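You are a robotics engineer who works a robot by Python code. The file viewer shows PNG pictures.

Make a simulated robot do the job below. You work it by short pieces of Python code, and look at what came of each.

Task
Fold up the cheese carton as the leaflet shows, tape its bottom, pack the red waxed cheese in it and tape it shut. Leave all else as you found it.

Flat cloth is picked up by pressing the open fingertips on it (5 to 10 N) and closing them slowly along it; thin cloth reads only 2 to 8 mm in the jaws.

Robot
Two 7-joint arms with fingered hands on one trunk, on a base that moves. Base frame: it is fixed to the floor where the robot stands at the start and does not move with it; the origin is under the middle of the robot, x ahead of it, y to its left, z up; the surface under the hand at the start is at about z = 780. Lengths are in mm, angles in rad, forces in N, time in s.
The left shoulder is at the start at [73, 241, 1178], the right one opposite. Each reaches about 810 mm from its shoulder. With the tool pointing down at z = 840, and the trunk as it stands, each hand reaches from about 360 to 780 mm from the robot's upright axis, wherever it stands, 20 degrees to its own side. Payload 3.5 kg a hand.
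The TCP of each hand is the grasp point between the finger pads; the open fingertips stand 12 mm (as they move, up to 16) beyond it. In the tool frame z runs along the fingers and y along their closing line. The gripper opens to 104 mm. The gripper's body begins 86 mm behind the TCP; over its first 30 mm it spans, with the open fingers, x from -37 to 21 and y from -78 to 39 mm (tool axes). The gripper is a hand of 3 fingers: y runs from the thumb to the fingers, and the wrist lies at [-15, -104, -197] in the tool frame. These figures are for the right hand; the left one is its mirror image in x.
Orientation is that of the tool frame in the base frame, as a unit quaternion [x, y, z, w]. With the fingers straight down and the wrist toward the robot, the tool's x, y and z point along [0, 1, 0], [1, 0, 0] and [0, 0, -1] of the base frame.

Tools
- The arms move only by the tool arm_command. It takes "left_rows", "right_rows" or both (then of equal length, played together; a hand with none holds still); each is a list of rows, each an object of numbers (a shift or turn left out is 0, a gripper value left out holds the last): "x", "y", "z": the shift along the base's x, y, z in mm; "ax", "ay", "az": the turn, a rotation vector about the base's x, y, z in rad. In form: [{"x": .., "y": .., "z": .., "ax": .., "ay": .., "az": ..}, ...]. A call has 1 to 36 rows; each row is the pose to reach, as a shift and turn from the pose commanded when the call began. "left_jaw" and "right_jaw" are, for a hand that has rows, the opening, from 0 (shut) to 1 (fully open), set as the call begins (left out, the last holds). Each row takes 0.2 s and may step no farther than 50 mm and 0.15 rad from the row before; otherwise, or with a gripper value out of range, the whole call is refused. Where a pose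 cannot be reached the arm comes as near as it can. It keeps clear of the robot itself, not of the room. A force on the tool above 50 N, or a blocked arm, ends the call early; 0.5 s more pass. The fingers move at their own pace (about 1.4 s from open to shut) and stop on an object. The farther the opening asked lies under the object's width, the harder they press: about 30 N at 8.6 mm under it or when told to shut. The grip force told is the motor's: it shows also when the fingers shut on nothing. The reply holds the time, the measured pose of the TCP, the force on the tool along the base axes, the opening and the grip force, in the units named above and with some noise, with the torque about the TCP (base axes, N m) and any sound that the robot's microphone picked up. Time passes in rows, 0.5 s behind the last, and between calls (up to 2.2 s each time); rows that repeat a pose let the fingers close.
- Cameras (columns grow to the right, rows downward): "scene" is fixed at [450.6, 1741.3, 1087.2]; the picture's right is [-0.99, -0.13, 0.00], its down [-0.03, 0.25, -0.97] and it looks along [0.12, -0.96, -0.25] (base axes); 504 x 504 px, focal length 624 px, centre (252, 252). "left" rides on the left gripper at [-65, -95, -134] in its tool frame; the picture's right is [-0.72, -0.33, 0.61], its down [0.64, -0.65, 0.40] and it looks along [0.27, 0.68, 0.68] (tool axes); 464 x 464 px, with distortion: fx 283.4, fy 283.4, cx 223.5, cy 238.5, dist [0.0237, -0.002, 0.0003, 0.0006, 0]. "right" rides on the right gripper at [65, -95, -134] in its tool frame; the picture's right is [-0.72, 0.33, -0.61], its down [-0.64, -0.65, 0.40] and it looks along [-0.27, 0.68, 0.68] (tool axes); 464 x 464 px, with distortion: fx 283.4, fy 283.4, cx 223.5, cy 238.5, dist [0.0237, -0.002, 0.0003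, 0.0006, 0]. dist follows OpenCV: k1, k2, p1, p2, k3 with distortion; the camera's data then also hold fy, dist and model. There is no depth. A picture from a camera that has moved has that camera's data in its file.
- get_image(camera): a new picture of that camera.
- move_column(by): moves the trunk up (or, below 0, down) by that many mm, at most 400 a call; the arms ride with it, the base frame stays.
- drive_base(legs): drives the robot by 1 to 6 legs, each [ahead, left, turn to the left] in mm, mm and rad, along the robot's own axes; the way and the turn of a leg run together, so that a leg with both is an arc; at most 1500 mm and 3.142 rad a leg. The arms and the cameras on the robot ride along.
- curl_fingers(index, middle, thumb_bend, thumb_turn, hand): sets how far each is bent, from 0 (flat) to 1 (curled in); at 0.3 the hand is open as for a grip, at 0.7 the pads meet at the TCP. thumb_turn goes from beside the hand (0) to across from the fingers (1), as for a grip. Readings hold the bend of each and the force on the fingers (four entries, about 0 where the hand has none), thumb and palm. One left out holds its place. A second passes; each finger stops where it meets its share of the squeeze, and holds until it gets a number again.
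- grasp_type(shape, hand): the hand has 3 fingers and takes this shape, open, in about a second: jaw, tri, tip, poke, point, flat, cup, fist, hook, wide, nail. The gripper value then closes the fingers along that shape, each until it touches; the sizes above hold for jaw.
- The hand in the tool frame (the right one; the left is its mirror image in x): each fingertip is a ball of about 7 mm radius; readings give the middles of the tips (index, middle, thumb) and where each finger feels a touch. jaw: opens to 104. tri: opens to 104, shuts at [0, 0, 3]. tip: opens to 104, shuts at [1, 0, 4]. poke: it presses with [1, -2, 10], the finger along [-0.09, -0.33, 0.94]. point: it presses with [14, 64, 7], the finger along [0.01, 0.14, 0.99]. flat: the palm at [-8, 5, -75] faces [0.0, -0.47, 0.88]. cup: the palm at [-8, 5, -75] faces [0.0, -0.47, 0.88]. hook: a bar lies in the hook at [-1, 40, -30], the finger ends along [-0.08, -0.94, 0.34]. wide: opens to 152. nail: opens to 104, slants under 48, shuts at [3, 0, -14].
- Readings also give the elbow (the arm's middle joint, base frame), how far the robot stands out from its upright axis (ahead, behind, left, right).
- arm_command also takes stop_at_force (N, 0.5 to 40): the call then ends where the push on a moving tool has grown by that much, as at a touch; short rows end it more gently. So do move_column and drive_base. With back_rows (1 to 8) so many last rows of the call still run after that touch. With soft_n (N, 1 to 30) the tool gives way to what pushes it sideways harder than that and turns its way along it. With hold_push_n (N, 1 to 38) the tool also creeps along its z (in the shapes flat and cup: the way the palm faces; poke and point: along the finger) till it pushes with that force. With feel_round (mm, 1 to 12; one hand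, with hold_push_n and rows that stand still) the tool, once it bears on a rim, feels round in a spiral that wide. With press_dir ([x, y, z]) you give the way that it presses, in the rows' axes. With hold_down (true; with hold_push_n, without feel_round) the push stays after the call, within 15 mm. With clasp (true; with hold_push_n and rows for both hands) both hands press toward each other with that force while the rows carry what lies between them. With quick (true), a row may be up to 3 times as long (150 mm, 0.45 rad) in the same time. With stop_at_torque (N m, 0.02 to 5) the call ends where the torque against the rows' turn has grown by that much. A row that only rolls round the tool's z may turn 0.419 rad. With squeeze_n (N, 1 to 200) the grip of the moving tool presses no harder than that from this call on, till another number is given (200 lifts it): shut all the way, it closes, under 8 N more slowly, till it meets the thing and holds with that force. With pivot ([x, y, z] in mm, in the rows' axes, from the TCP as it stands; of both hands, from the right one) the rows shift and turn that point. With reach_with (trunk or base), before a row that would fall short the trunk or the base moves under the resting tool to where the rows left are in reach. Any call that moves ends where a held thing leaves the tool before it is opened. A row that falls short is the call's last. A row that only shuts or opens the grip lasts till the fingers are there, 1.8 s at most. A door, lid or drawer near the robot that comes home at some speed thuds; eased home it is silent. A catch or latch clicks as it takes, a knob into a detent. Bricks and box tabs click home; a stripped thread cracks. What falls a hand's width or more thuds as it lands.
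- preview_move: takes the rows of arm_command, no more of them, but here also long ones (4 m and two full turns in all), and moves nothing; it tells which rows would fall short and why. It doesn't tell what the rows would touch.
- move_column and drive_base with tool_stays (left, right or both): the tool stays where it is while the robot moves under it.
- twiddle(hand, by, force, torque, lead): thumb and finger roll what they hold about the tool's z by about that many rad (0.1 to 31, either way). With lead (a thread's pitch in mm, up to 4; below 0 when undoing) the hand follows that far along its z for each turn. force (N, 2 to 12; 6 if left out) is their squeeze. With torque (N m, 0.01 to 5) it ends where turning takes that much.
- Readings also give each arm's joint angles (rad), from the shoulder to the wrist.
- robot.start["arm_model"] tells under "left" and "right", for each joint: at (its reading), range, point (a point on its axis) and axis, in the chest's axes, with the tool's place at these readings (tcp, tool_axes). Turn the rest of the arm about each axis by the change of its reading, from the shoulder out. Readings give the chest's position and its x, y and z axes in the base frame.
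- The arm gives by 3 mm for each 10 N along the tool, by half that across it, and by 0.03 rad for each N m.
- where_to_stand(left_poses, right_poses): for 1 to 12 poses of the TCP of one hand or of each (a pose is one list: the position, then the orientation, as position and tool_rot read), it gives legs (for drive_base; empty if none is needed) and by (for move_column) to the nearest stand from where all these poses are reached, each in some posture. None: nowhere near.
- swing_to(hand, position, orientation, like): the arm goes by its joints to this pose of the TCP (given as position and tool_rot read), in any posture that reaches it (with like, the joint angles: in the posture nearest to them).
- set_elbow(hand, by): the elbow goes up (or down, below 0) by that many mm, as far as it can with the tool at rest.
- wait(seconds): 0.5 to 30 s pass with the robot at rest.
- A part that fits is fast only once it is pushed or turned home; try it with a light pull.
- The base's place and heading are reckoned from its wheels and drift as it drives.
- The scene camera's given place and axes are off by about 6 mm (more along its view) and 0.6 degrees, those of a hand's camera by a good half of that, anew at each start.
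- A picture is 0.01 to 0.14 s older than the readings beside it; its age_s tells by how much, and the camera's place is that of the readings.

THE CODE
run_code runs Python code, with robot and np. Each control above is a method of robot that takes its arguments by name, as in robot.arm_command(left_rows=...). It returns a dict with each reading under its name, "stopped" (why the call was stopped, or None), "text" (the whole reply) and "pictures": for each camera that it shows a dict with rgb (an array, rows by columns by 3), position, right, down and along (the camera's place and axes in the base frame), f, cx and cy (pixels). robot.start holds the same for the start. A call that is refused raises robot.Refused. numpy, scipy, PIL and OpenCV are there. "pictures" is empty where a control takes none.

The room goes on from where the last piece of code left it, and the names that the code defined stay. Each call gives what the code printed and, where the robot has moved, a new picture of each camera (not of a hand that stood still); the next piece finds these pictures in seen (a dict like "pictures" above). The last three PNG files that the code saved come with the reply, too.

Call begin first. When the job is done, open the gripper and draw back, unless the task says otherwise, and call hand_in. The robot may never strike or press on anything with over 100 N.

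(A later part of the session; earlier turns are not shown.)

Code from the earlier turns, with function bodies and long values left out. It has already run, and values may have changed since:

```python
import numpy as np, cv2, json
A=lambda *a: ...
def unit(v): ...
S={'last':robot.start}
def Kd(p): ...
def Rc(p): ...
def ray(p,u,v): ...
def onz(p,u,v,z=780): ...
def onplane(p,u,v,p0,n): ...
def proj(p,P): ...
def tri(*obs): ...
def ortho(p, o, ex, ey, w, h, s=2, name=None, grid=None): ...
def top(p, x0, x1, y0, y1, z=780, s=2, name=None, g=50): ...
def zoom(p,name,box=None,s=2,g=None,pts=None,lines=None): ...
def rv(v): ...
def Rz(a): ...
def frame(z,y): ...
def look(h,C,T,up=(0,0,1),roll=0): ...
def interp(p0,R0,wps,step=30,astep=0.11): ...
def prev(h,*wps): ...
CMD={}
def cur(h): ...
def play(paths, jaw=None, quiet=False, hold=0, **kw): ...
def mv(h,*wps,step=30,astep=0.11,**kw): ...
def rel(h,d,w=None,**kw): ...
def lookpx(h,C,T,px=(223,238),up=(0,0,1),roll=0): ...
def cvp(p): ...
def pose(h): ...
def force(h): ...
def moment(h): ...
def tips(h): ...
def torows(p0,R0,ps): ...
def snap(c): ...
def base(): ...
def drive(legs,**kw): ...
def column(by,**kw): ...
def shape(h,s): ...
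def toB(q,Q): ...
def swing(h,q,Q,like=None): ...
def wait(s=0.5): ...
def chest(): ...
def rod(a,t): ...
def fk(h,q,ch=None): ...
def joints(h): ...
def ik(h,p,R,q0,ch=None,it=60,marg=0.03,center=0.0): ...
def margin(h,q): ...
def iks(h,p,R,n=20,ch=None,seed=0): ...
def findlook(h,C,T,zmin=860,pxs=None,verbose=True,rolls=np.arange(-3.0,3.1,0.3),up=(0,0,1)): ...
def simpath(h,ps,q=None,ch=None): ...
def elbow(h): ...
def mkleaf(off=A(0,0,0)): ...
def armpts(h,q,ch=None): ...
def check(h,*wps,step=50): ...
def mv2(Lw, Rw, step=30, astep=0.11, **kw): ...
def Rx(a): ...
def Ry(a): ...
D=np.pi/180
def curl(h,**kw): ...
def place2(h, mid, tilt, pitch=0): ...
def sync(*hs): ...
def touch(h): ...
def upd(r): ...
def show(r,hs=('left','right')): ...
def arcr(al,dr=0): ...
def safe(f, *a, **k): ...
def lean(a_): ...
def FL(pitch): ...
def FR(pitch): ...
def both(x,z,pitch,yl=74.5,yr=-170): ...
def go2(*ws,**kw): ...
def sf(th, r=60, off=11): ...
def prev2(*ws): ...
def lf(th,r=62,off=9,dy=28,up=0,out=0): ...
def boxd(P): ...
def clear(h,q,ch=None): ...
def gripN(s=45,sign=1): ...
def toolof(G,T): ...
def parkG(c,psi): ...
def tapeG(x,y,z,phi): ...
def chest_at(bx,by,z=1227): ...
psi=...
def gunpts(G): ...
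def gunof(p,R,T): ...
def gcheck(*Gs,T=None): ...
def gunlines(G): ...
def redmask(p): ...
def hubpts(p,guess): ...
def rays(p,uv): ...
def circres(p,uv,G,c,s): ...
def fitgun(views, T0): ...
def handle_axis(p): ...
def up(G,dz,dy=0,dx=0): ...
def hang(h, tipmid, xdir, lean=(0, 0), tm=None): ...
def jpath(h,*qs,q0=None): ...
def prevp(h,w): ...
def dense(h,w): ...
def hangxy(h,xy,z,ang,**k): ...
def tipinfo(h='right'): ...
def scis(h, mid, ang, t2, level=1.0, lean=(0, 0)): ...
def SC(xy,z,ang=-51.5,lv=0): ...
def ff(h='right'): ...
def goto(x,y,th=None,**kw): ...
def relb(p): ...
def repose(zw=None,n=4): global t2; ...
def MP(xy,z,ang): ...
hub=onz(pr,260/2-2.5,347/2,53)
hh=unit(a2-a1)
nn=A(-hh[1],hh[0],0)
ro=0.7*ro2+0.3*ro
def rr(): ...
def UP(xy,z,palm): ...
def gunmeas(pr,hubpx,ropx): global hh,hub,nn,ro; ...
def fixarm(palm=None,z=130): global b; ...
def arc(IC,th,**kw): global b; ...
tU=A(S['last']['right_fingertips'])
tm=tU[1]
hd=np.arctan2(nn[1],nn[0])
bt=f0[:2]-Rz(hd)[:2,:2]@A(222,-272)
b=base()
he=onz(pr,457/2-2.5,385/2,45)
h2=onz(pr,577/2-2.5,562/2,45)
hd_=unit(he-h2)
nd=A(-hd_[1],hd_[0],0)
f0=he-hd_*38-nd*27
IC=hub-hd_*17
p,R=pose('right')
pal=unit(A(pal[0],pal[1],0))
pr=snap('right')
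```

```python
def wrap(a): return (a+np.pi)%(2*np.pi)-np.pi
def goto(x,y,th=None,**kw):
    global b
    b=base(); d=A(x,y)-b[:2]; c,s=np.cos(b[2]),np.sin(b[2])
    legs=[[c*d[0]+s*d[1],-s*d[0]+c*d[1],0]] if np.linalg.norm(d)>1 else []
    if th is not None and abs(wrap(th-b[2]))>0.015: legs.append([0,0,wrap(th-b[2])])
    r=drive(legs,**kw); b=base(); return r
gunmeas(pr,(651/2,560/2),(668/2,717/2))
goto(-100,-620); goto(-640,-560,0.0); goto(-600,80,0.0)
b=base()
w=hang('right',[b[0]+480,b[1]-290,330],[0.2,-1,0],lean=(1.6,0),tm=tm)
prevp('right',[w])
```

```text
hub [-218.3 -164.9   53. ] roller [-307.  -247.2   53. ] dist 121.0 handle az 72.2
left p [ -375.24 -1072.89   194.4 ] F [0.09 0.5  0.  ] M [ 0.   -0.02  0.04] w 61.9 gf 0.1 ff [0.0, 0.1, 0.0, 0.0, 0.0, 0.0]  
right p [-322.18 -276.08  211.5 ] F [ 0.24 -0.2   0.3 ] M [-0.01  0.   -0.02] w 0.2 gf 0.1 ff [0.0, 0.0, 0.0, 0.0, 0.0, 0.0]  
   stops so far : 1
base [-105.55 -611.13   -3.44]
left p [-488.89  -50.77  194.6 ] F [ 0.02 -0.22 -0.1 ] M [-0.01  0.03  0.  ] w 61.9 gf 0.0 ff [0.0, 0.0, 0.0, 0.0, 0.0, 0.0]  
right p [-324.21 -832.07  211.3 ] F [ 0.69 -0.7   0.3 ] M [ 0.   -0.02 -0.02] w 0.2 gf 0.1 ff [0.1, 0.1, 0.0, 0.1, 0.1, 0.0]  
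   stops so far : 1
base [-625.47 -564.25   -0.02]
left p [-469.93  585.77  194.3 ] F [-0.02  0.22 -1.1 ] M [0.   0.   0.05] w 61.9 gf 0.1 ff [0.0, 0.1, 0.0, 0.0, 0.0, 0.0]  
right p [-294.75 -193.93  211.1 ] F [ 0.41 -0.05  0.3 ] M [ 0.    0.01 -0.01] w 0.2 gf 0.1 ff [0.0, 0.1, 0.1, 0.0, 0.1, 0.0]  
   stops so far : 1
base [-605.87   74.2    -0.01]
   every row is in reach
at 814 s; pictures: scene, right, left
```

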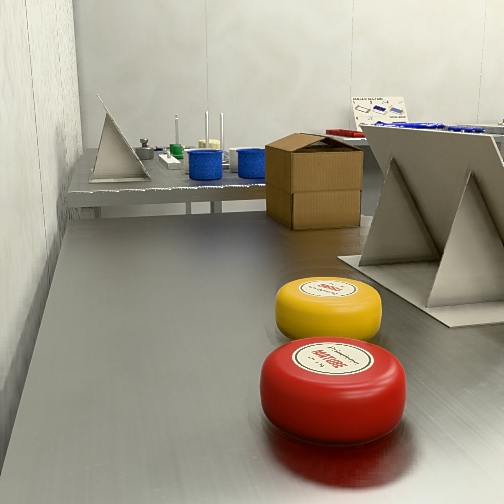

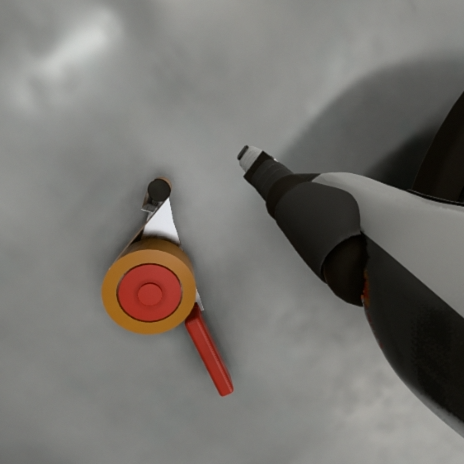

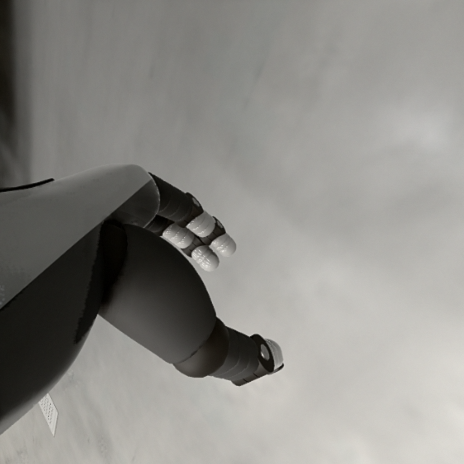

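```python
pr=snap('right'); gunmeas(pr,(149.5,291.5),(159,188.5))
HOMEw=cur('right')
mv('right',w); print(np.round(joints('right'),2))
pleg=snap('right'); zoom(pleg,'r.png',s=2,pts=[A(390,-260,0),A(352,-285,780),A(390,0,0),A(390,0,160)])
```

```text
hub [-202.5 -184.9   53. ] roller [-295.4 -261.6   53. ] dist 120.5 handle az 68.9
right p [-138.82 -217.95  438.4 ] F [1.41 0.31 0.5 ] M [0.01 0.03 0.  ] w 0.2 gf 0.0 ff [0.1, 0.1, 0.0, 0.0, 0.1, 0.1]  
   stops so far : 1
[-0.18  0.28 -0.13  1.7   0.7   0.27  2.58]
at 817 s; pictures: scene, right, r.png
```

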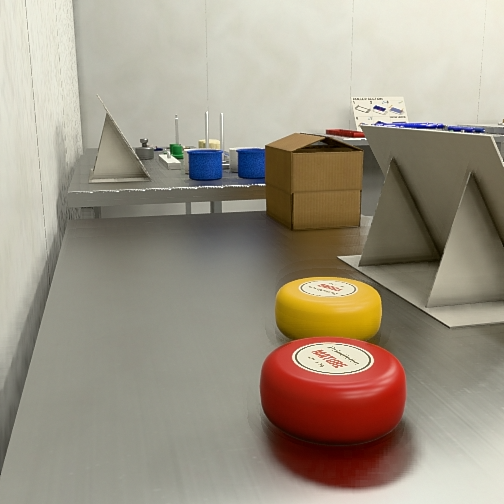

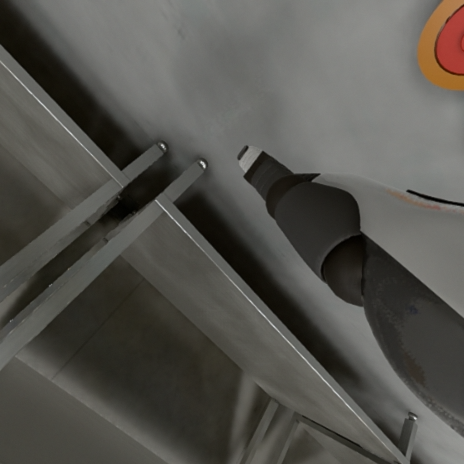

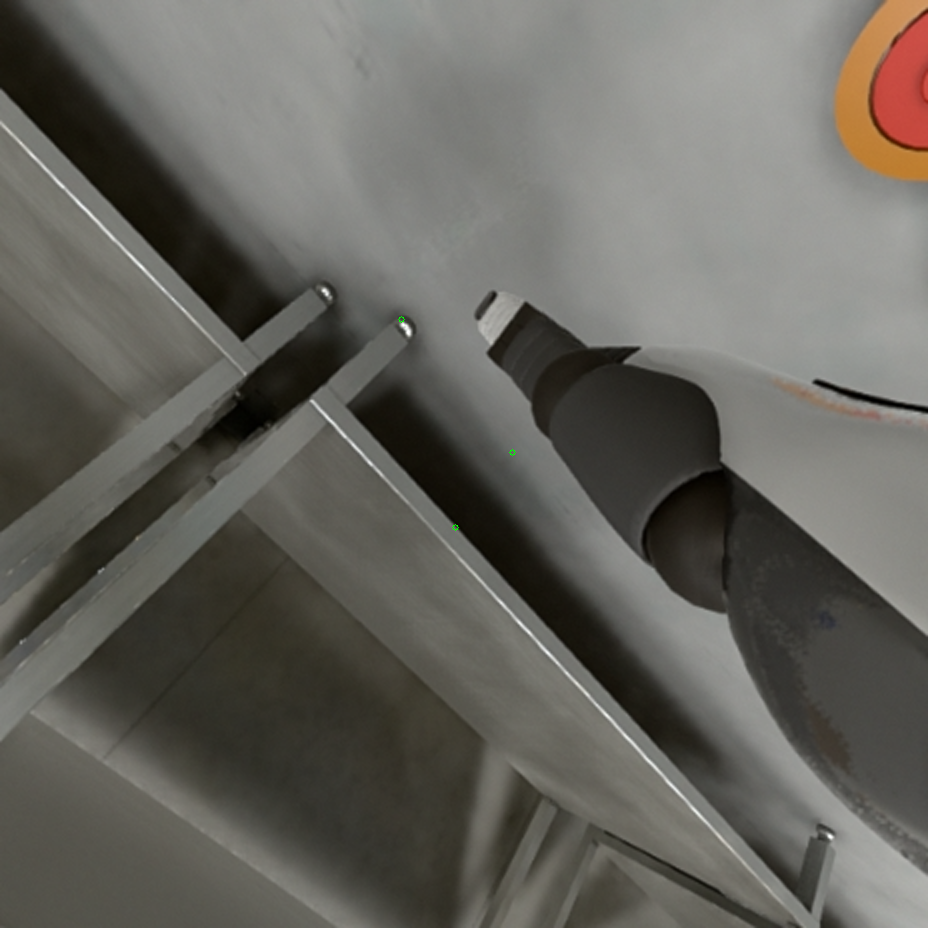

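```python
foot=onz(pleg,406/2-2.5,327/2,12); foot2=onz(pleg,325/2-2.5,293/2,12); foot3=onz(pleg,827/2-2.5,833/2,12); print(foot,foot2,foot3)
zoom(pleg,'r2.png',box=(130,120,230,220),s=8)
mv('right',HOMEw); print(np.round(joints('right'),2))
tgt=A(foot[0]-20-54,foot[1],53); dd=unit(tgt-hub); print(tgt,dd)
f0=hub-dd*78; print(f0)
goto(f0[0]-225,f0[1]+270,0.0); print(relb(f0))
mv('right',UP(f0,110,8),step=15); print(np.round(joints('right'),2))
pr=snap('right'); zoom(pr,'r.png',s=2,pts=list(tips('right'))+[hub])
```

```text
[ 384.27 -251.32   12.  ] [ 487.38 -362.75   12.  ] [ 403.65 1080.41   12.  ]
right p [-295.74 -191.5   212.7 ] F [0.35 0.62 0.3 ] M [-0.01  0.02 -0.01] w 0.2 gf 0.0 ff [0.0, 0.1, 0.1, 0.1, 0.0, 0.0]  
   stops so far : 1
[-0.1  -0.05  0.11  1.4   0.14 -0.6   2.84]
[ 310.27 -251.32   53.  ] [ 0.99 -0.13  0.  ]
[-279.89 -174.83   53.  ]
left p [-370.12  606.62  195.5 ] F [-0.11 -0.28  1.  ] M [-0.01  0.02  0.02] w 61.9 gf 0.1 ff [0.0, 0.0, 0.0, 0.0, 0.1, 0.0]  
right p [-196.29 -172.13  212.  ] F [-1.04 -0.45  0.  ] M [0.   0.   0.02] w 0.2 gf 0.1 ff [0.0, 0.0, 0.1, 0.0, 0.0, 0.0]  
   stops so far : 1
base [-505.62   88.75   -0.01]
[ 228.4 -261.3]
right p [-197.17 -164.48  171.4 ] F [ 1.1  -0.75 -0.1 ] M [0.01 0.04 0.01] w 0.2 gf 0.0 ff [0.1, 0.0, 0.1, 0.1, 0.1, 0.1]  
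   stops so far : 1
[ 0.02  0.05  0.01  1.14  0.3  -0.48  2.77]
at 822 s; pictures: scene, right, left, r2.png, r.png
```

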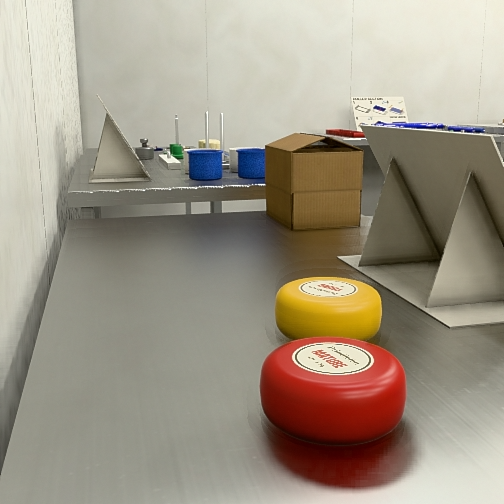

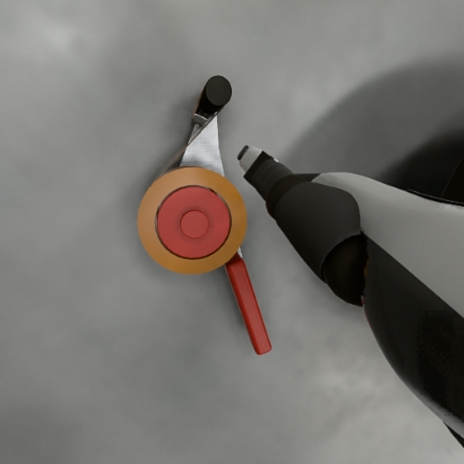

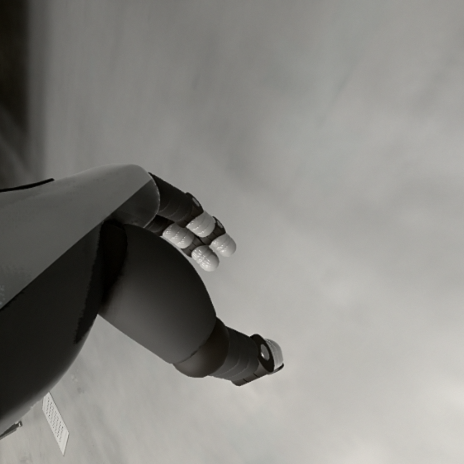

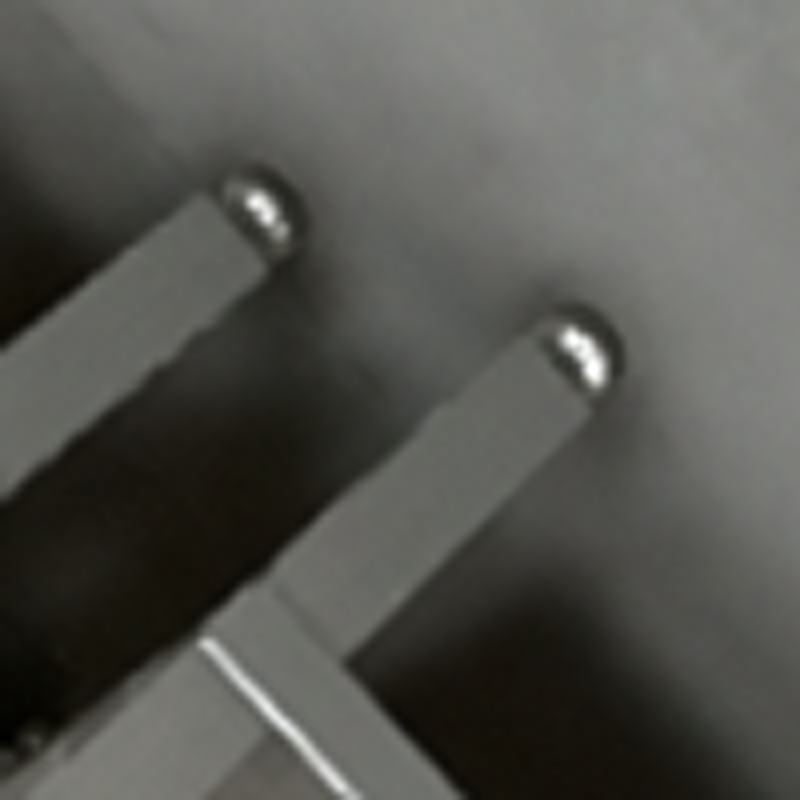

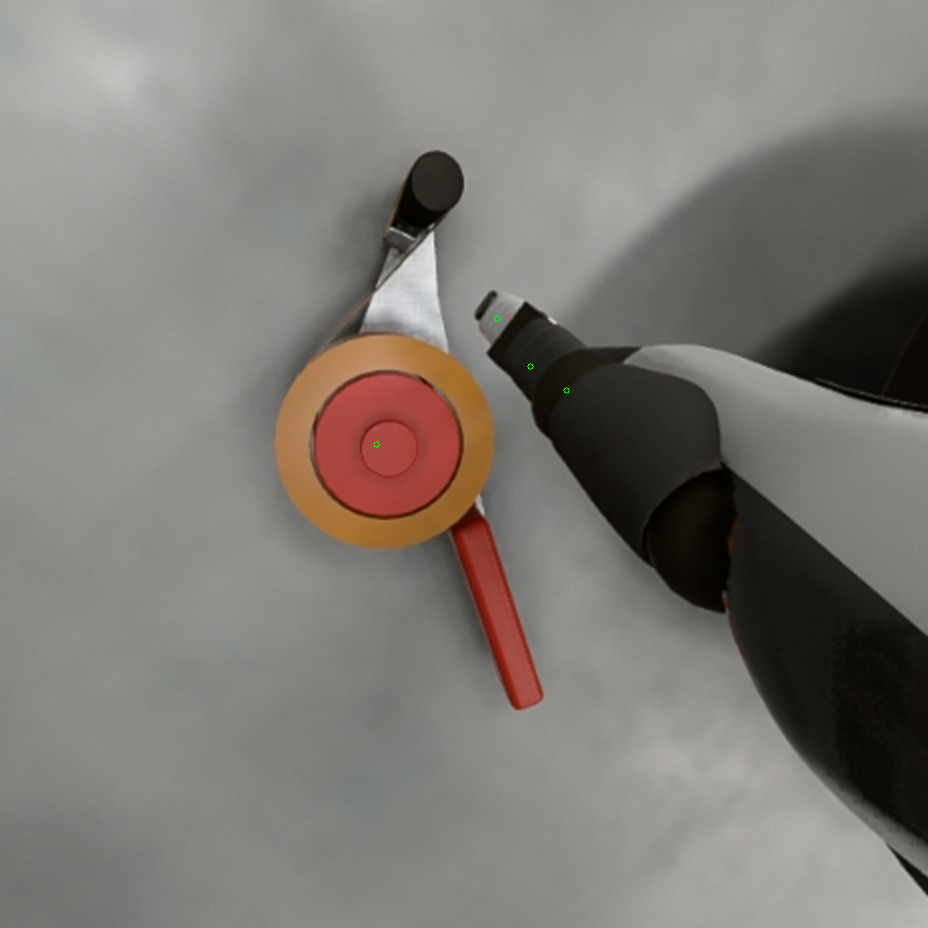

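```python
import cv2
from scipy import ndimage
def autogun(pr,quiet=False):
    global hub,hh,nn
    im=pr['rgb'].astype(float); R_,G_,B_=im[...,0],im[...,1],im[...,2]
    m=(R_>70)&(R_>1.9*G_)&(R_>1.9*B_)&(np.abs(G_-B_)<0.25*R_)
    m=ndimage.binary_opening(m,iterations=2); lab,n=ndimage.label(m); out=[]
    for i in range(1,n+1):
        vs,us=np.nonzero(lab==i)
        if len(us)<250: continue
        e=np.nonzero((lab==i)&~ndimage.binary_erosion(lab==i)); P=np.array([onz(pr,u-2.5,v,53)[:2] for v,u in zip(*e)])
        w_,V=np.linalg.eigh(np.cov(P.T)); out.append((np.sqrt(w_[1]/w_[0]),P,V[:,1],len(us)))
    disc=[o for o in out if o[0]<1.6]; bar=[o for o in out if o[0]>2.5]
    if disc:
        P=max(disc,key=lambda o:o[3])[1]; H=P[cv2.convexHull(P.astype(np.float32),returnPoints=False)[:,0]]
        M=np.c_[2*H,np.ones(len(H))]; s=np.linalg.lstsq(M,(H**2).sum(1),rcond=None)[0]; hub=A(s[0],s[1],53); rr_=np.sqrt(s[2]+s[0]**2+s[1]**2)
    else: rr_=None
    if bar:
        o=max(bar,key=lambda o:o[3]); v=o[2]*np.sign(np.dot(o[1].mean(0)-hub[:2],o[2])); hh=A(v[0],v[1],0); nn=A(-hh[1],hh[0],0)
    if not quiet: print('hub',np.round(hub,1),'r',rr_ and round(rr_,1),'handle az',round(np.degrees(np.arctan2(hh[1],hh[0])),1),len(disc),len(bar))
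autogun(pr)
dd=unit(tgt-hub); f0=hub-dd*74+A(0,3,0)
mv('right',UP(f0,70,2),step=15,quiet=True)
mv('right',UP(f0,48.5,0),step=3,stop_at_force=3); print(np.round(joints('right'),2)); ff()
drive([[dd[0]*130,dd[1]*130,0]],stop_at_force=12); ff()
pr=snap('right'); autogun(pr); zoom(pr,'r.png',s=2,pts=list(tips('right'))+[hub])
```

```text
hub [-204.5 -181.4   53. ] r 36.1 handle az 69.5 1 1
right p [-195.88 -172.72  109.9 ] F [ 0.11 -0.26  0.5 ] M [0. 0. 0.] w 0.2 gf 0.1 ff [0.0, 0.0, 0.0, 0.0, 0.0, 0.1]  
   stops so far : 1
[ 0.38  0.08 -0.28  0.39  0.89 -0.05  2.54]
ff [0.0, 0.0, 0.0, 0.0, 0.0, 0.1] F [ 0.1 -0.3  0.5] tipsW [[-273.4, -180.3, 52.2], [-279.0, -158.4, 42.2]] {}
left p [-244.29  587.15  194.9 ] F [ 0.62 -0.35  0.2 ] M [-0.01 -0.02  0.  ] w 61.9 gf 0.0 ff [0.1, 0.0, 0.1, 0.0, 0.0, 0.1]  
right p [ -70.07 -188.95  109.3 ] F [-0.39  0.37 -0.5 ] M [ 0.01 -0.02  0.  ] w 96.1 gf 0.0 ff [0.0, 0.0, 0.0, 0.0, 0.1, 0.0]  
   stops so far : 1
base [-378.97   70.57   -0.01]
ff [0.0, 0.0, 0.0, 0.0, 0.1, 0.0] F [-0.4  0.4 -0.5] tipsW [[-150.2, -196.0, 51.5], [-152.8, -173.8, 41.2]] {}
hub [ -92.4 -169.8   53. ] r 36.0 handle az 69.5 1 0
at 833 s; pictures: scene, right, left, r.png
```

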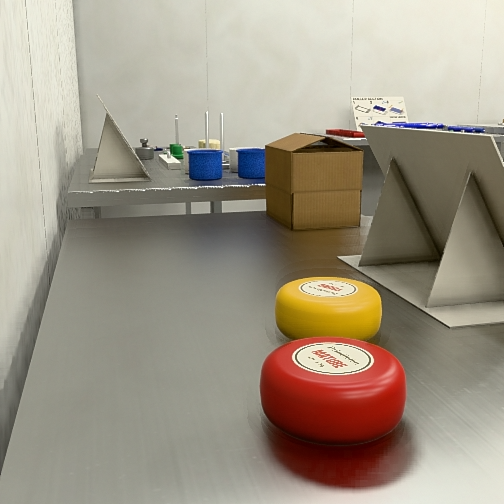

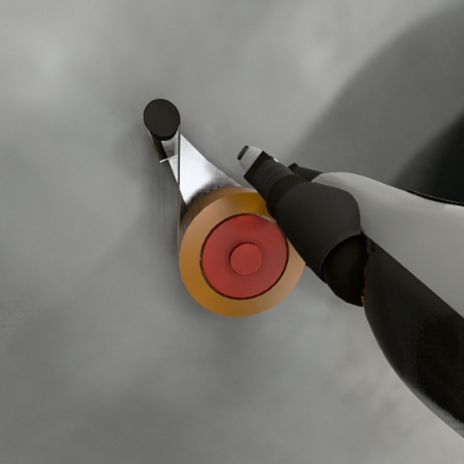

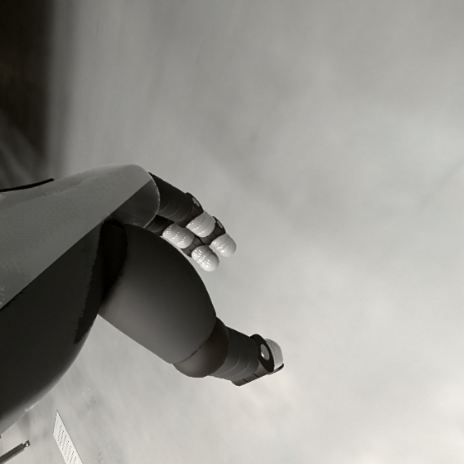

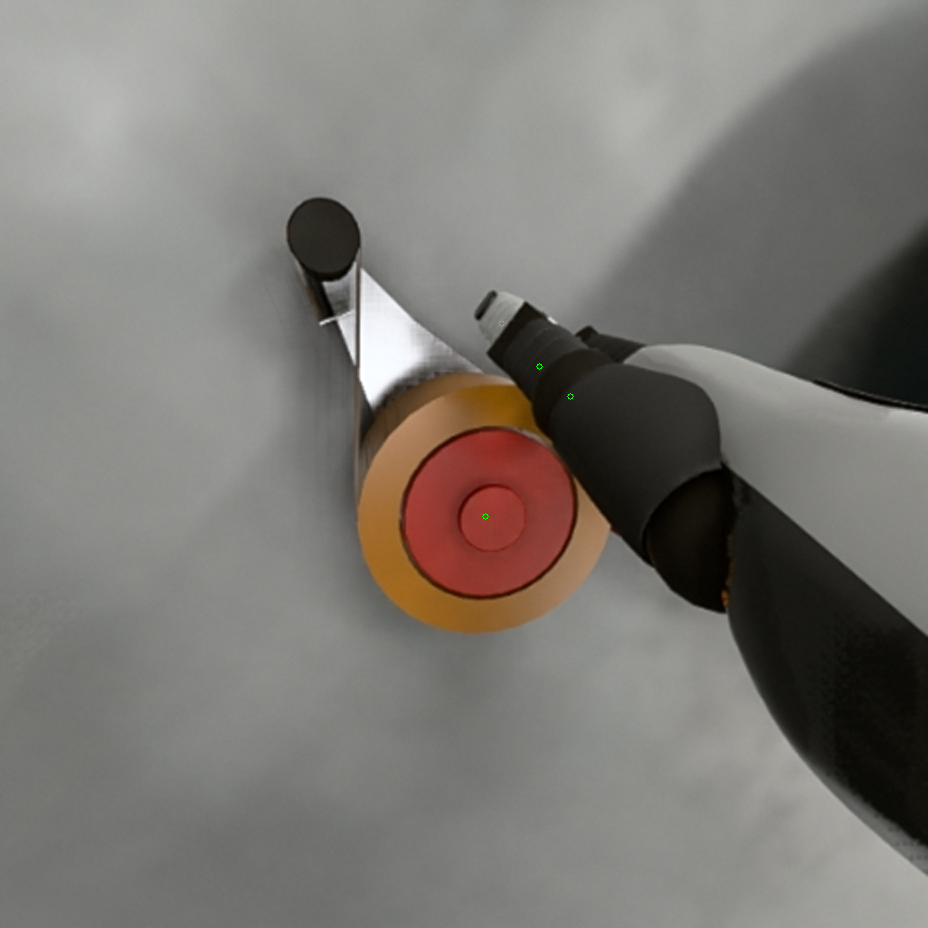

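```python
HMASK=np.zeros((464,464),np.uint8); cv2.fillPoly(HMASK,[np.array([[230,150],[245,138],[290,155],[330,165],[464,185],[464,464],[440,464],[370,365],[355,315],[320,295],[265,222]],np.int32)],1)
def autogun2(pr):
    global hh,nn,ro,psi
    autogun(pr,quiet=True); g=pr['rgb'].astype(float).mean(2); best=None
    offs=np.array([[r*np.cos(a),r*np.sin(a),0] for r in (0,5,9.5) for a in np.arange(0,6.28,0.785)])
    for th in np.arange(0,360,1.0):
        c=hub+121*A(np.cos(th*D),np.sin(th*D),0); uv=np.array(proj(pr,c+offs)).reshape(-1,2)+[2.5,0]
        if uv.min()<1 or uv.max()>462: continue
        iu,iv=np.round(uv[:,0]).astype(int),np.round(uv[:,1]).astype(int)
        if HMASK[iv,iu].any(): continue
        sc=g[iv,iu].mean()+2*g[iv,iu].std()+0.15*abs(wrap(th*D-(psi+150.7)*D))/D
        if best is None or sc<best[0]: best=(sc,th,c)
    psi=np.degrees(wrap((best[1]-150.7)*D)); ro=best[2]; hh=A(np.cos(psi*D),np.sin(psi*D),0); nn=A(-hh[1],hh[0],0)
    print('hub',np.round(hub[:2],1),'psi',round(psi,1),'score',round(best[0]))
psi=105; autogun2(pr)
def lift(z=70):
    CMD.clear(); p,R=pose('right'); pal=R@A(0,-0.7,0.7); pal=unit(A(pal[0],pal[1],0))
    mv('right',(p-pal*6+A(0,0,10),R),step=4,quiet=True); mv('right',(p-pal*6+A(0,0,z),R),step=12,quiet=True)
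def pushat(f0,d,dist,palm=5,z=43):
    global b
    b=base(); e=relb(f0)-A(228,-266)
    if np.linalg.norm(e)>12: upd(robot.drive_base(legs=[[float(e[0]),float(e[1]),0.0]])); CMD.clear(); b=base()
    mv('right',MP(f0,75,palm-90),step=15,quiet=True)
    r=mv('right',MP(f0,z,palm-90),step=3,stop_at_force=3,quiet=True)
    if r['stopped']: return False
    v=Rz(-b[2])@A(d[0],d[1],0)*dist
    r=upd(robot.drive_base(legs=[[float(v[0]),float(v[1]),0.0]],stop_at_force=10)); CMD.clear(); b=base()
    if r['stopped']: print(r['stopped'])
    ff(); lift(); return True
lift()
pushat(hub+95*hh+(23+11+8+10)*nn,A(1,0.1,0),75,palm=12)
pr=snap('right'); autogun2(pr); zoom(pr,'r.png',s=2,pts=list(tips('right'))+[hub,ro])
```

```text
hub [ -92.4 -169.8] psi 103.3 score 43
ff [0.0, 0.2, 0.0, 0.0, 0.1, 0.1] F [-0.  -0.1  0.4] tipsW [[-84.1, -101.6, 53.1], [-91.0, -82.4, 42.2]] {}
hub [ -70.1 -170.9] psi -71.7 score 96
at 849 s; pictures: scene, right, left, r.png
```

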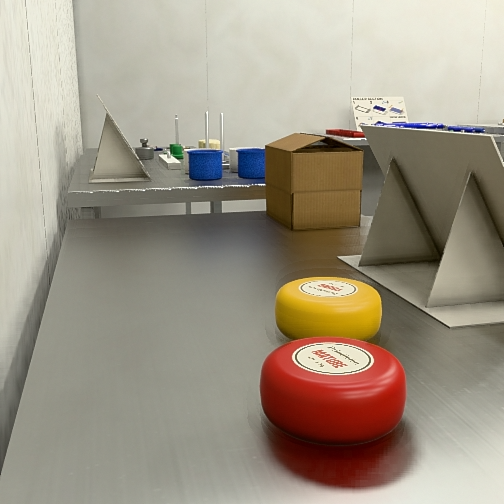

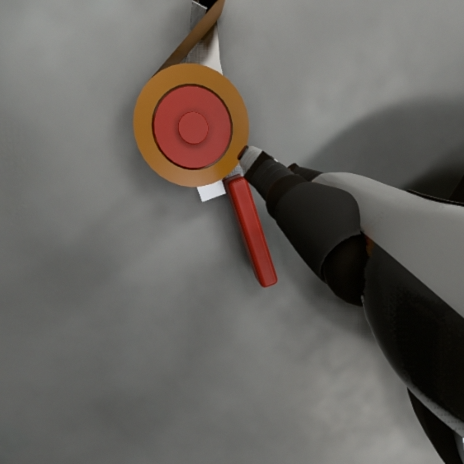

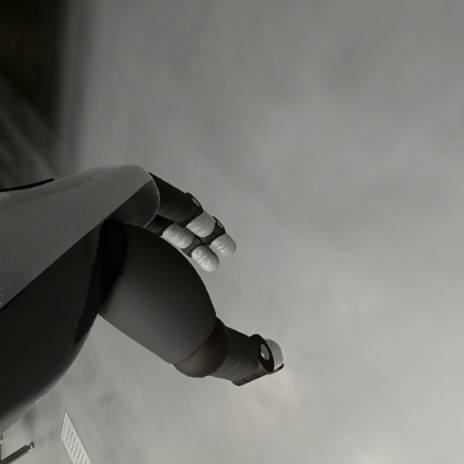

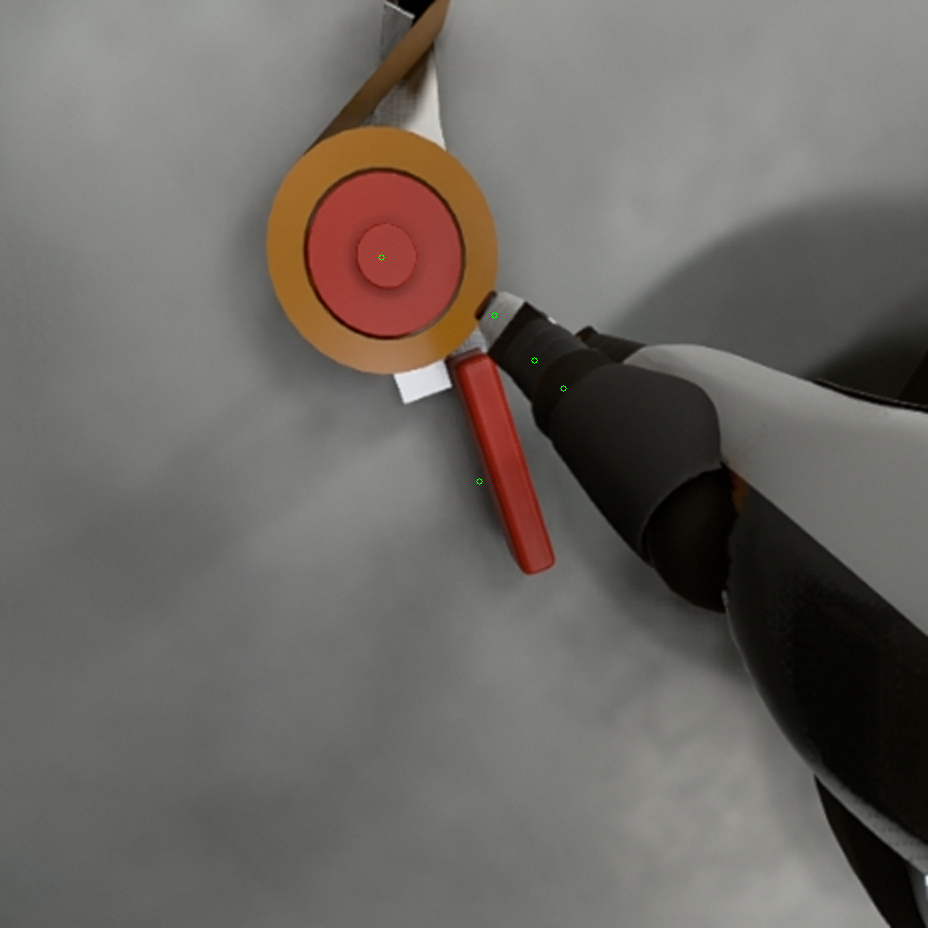

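```python
def gunsee():
    global pr,psi,hh,nn
    pr=snap('right'); old=hh.copy(); hh=A(9.,9,9); autogun(pr,quiet=True)
    if hh[0]==9: hh=old; autogun2(pr)
    else: psi=np.degrees(np.arctan2(hh[1],hh[0])); print('hub',np.round(hub[:2],1),'psi',round(psi,1),'(handle)')
    nn=A(-hh[1],hh[0],0)
psi=76; hh=A(np.cos(psi*D),np.sin(psi*D),0); gunsee()
ti=tU[0]
def pushrim(goal,dist,lat=None):
    global tm
    d=unit(A(goal[0]-hub[0],goal[1]-hub[1],0)); l=A(-d[1],d[0],0)
    e=float(np.clip(17+1.0*(psi-70),-5,32)) if lat is None else lat
    f=hub+l*e-d*(np.sqrt(62.5**2-e*e)+9); print('lat',round(e,1))
    keep=tm; tm=ti
    ok=pushat(f,d,dist+9,palm=6,z=52.5); tm=keep; gunsee(); return ok
for k in range(2):
    if not pushrim(tgt,90): break
    if abs(psi-70)>25: break
zoom(pr,'r.png',s=2,pts=list(tips('right'))+[hub])
```

```text
hub [ -70.1 -170.9] psi 74.5 (handle)
lat 21.5
ff [0.0, 0.1, 0.0, 0.0, 0.1, 0.0] F [0.8 0.7 0.1] tipsW [[-40.1, -156.5, 53.2], [-41.5, -133.3, 43.2]] {}
hub [   5.1 -196.8] psi 65.4 (handle)
lat 12.4
ff [0.8, 0.0, 0.1, 0.0, 0.1, 0.1] F [-0.6  0.9  0. ] tipsW [[34.3, -189.8, 54.0], [28.9, -167.1, 44.2]] {'right_touch': [[13.8, 91.4, -20.4], None, None]}
hub [  88.6 -207.8] psi 71.7 (handle)
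at 876 s; pictures: scene, right, left, r.png
```

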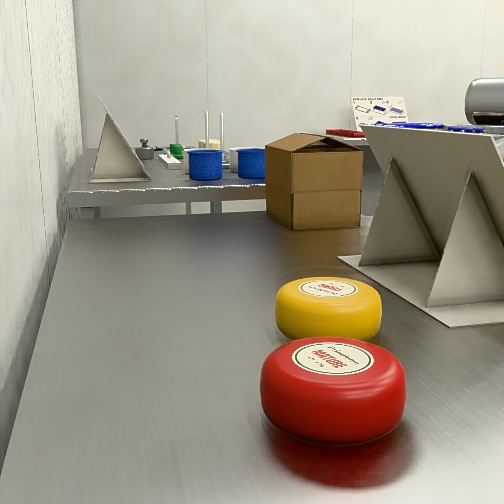

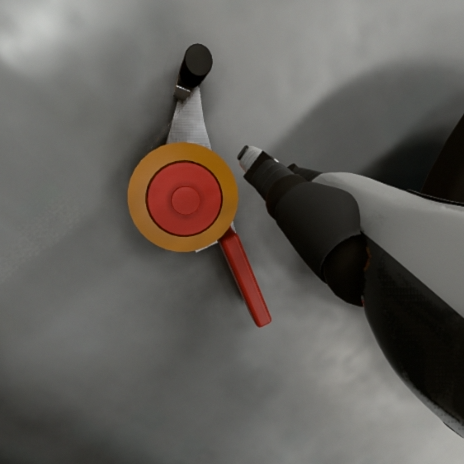

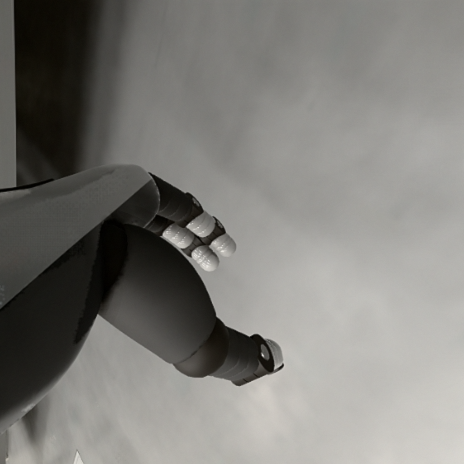

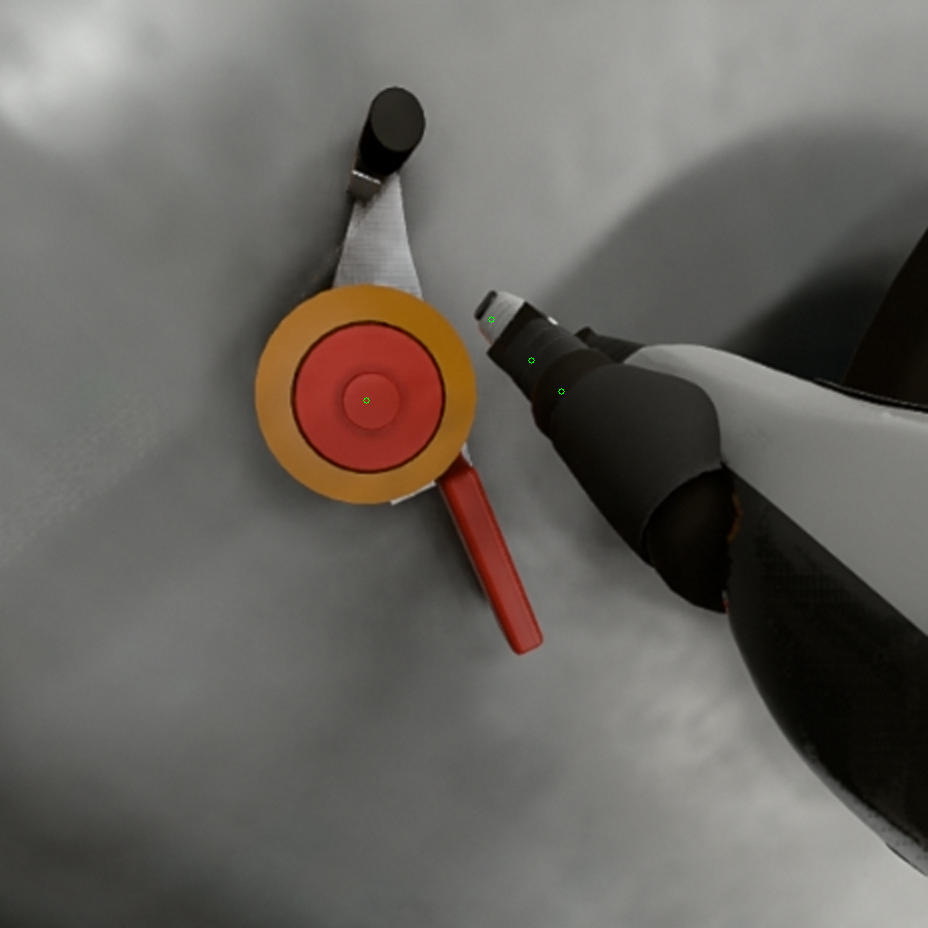

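```python
pushrim(tgt,100)
rel('right',[25,0,30],quiet=True); gunsee()
zoom(pr,'r.png',s=2,pts=list(tips('right'))+[hub,foot]); print(base())
```

```text
lat 18.7
ff [0.9, 0.1, 0.1, 0.1, 0.1, 0.0] F [-0.8  0.3 -0.8] tipsW [[131.5, -196.0, 52.1], [125.4, -174.1, 42.1]] {'right_touch': [[16.4, 91.5, -21.6], None, None]}
hub [ 174.1 -233.9] psi 70.7 (handle)
hub [ 175.1 -233.1] psi 70.6 (handle)
[-99.02  72.23  -0.  ]
at 890 s; pictures: scene, right, left, r.png
```

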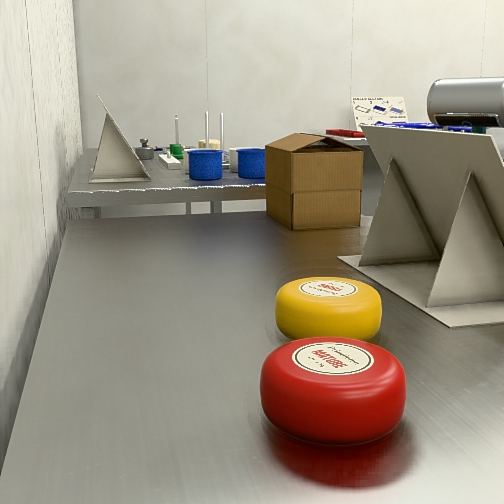

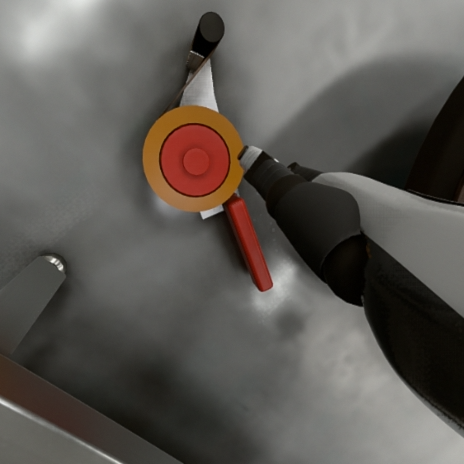

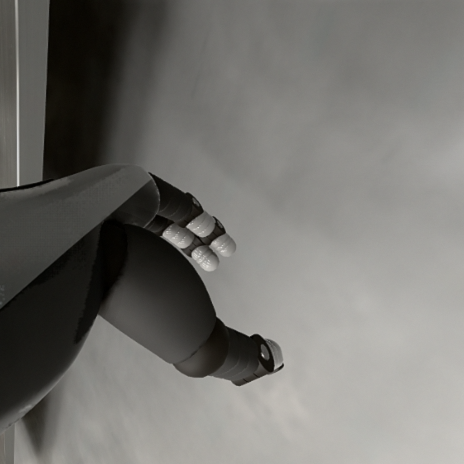

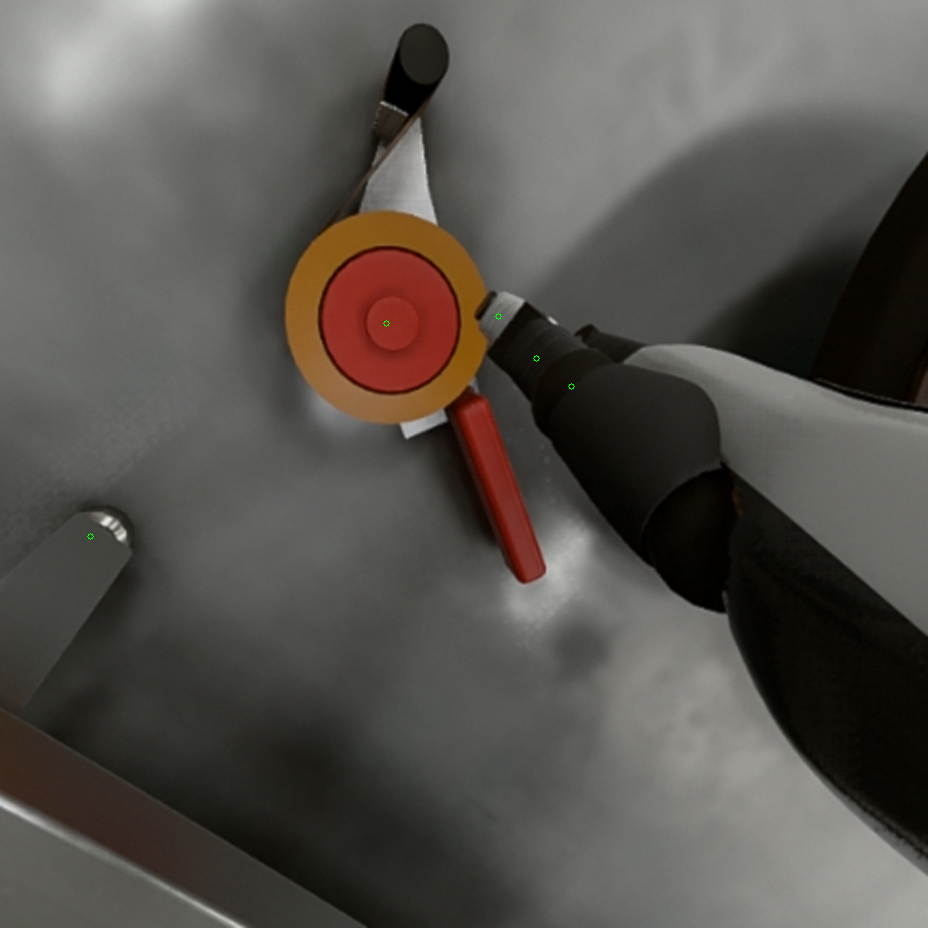

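```python
for z in (15,25,35):
    print(z,np.round(onz(pr,80/2-2.5,512/2,z),1),np.round(onz(pr,132/2-2.5,550/2,z),1))
print('foot edge',onz(pr,124/2-2.5,516/2,0))
c1=onz(pr,80/2-2.5,512/2,25); c2=onz(pr,132/2-2.5,550/2,25); legx=(c1[0]+c2[0])/2; legy=(c1[1]+c2[1])/2
for u,v in ((22,712),(365,925),(3,800),(245,925)):
    d_=onz(pr,u/2-2.5,v/2,0)-pr['position']; t=(legx-pr['position'][0])/d_[0]; print('on leg plane',np.round(pr['position']+t*d_,1))
tgt=A(legx-54,legy,53); print(tgt, base())
pushrim(tgt,float(np.linalg.norm((tgt-hub)[:2])-25))
zoom(pr,'r.png',s=2,pts=list(tips('right'))+[hub,c1,c2]); print(base(),S['last']['stands out'])
```

```text
15 [ 376.6 -266.    15. ] [ 375.9 -231.5   15. ]
25 [ 371.4 -266.    25. ] [ 370.8 -232.5   25. ]
35 [ 366.3 -266.1   35. ] [ 365.7 -233.5   35. ]
foot edge [ 369.9  -247.82    0.  ]
on leg plane [ 371.1 -230.4  160.7]
on leg plane [371.1 -53.8 165.1]
on leg plane [ 371.1 -220.   192.3]
on leg plane [ 371.1 -122.5  192. ]
[ 317.11 -249.27   53.  ] [-99.02  72.23  -0.  ]
lat 17.6
ff [0.6, 0.1, 0.0, 0.0, 0.0, 0.1] F [-0.9  0.2  0.2] tipsW [[234.0, -223.0, 54.5], [226.5, -200.7, 45.8]] {'right_touch': [[15.4, 91.6, -19.6], None, None]}
hub [ 283.1 -253.3] psi 66.1 (handle)
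[12.94 44.44 -0.  ] [355.0, 240.0, 538.0, 357.0]
at 904 s; pictures: scene, right, left, r.png
```

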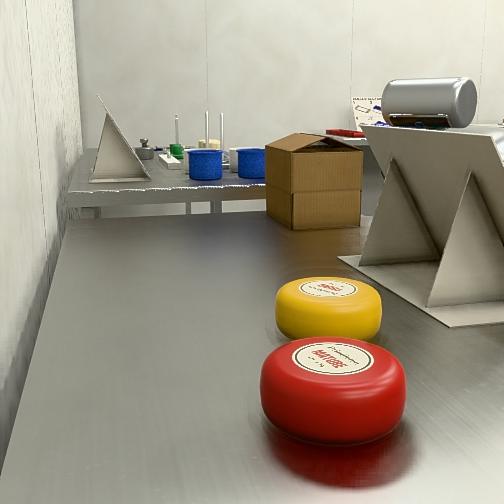

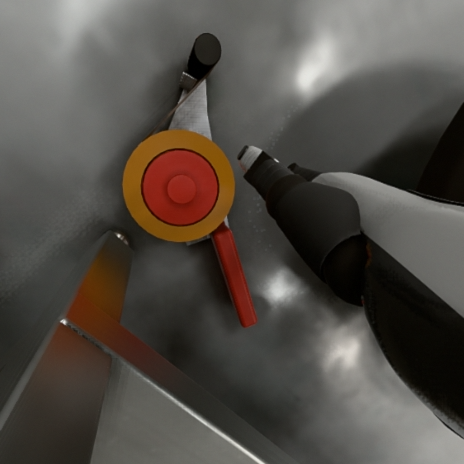

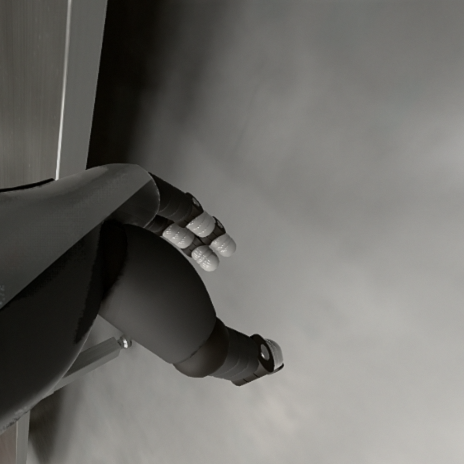

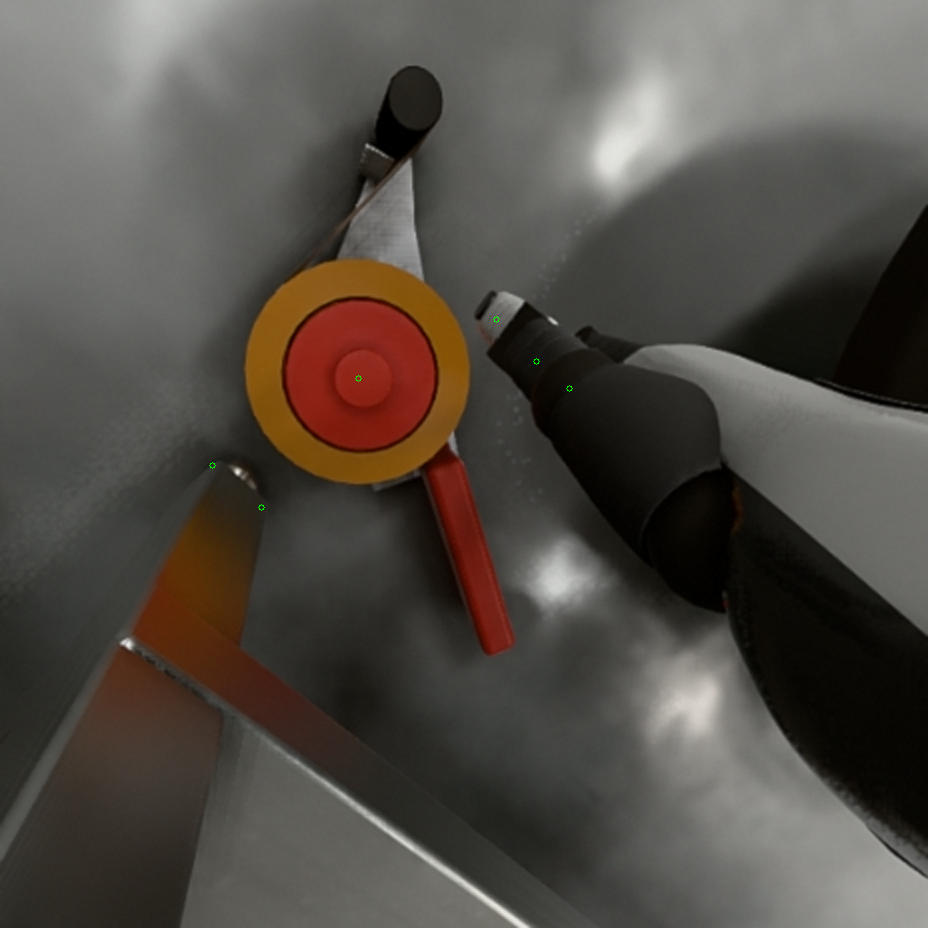

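```python
goto(22,8); gunsee(); print(base())
tm=tU[1]
c1=onz(pr,217/2-2.5,462/2,25) if False else c1
zoom(pr,'r.png',s=2,pts=list(tips('right'))+[hub,c1,c2])
yf=hub[1]-2; xs=hub[0]-62.5-8
mv('right',MP((xs,yf),75,2-90),step=15,quiet=True)
r=mv('right',MP((xs,yf),43.0,2-90),step=3,stop_at_force=3); print(np.round(joints('right'),2)); ff()
```

```text
left p [149.28 524.84 194.8 ] F [0.87 0.3  0.  ] M [ 0.01 -0.   -0.04] w 61.9 gf 0.0 ff [0.0, 0.1, 0.0, 0.0, 0.1, 0.1]  
right p [ 316.07 -244.72  180.4 ] F [ 0.63 -0.03  0.  ] M [ 0.01  0.05 -0.02] w 0.0 gf 0.0 ff [0.1, 0.0, 0.0, 0.0, 0.0, 0.0]  
   stops so far : 1
base [17.49  9.6  -0.  ]
hub [ 283.4 -252.4] psi 65.7 (handle)
[17.49  9.6  -0.  ]
right p [ 295.56 -263.99  111.6 ] F [0.67 0.06 0.  ] M [0.   0.01 0.  ] w 0.0 gf 0.1 ff [0.0, 0.1, 0.0, 0.0, 0.0, 0.0]  
   stops so far : 1
[ 0.3   0.08 -0.21  0.45  0.59 -0.02  2.74]
ff [0.0, 0.1, 0.0, 0.0, 0.0, 0.0] F [0.7 0.1 0. ] tipsW [[215.3, -276.8, 53.5], [211.0, -256.1, 43.6]] {}
at 910 s; pictures: scene, right, left, r.png
```

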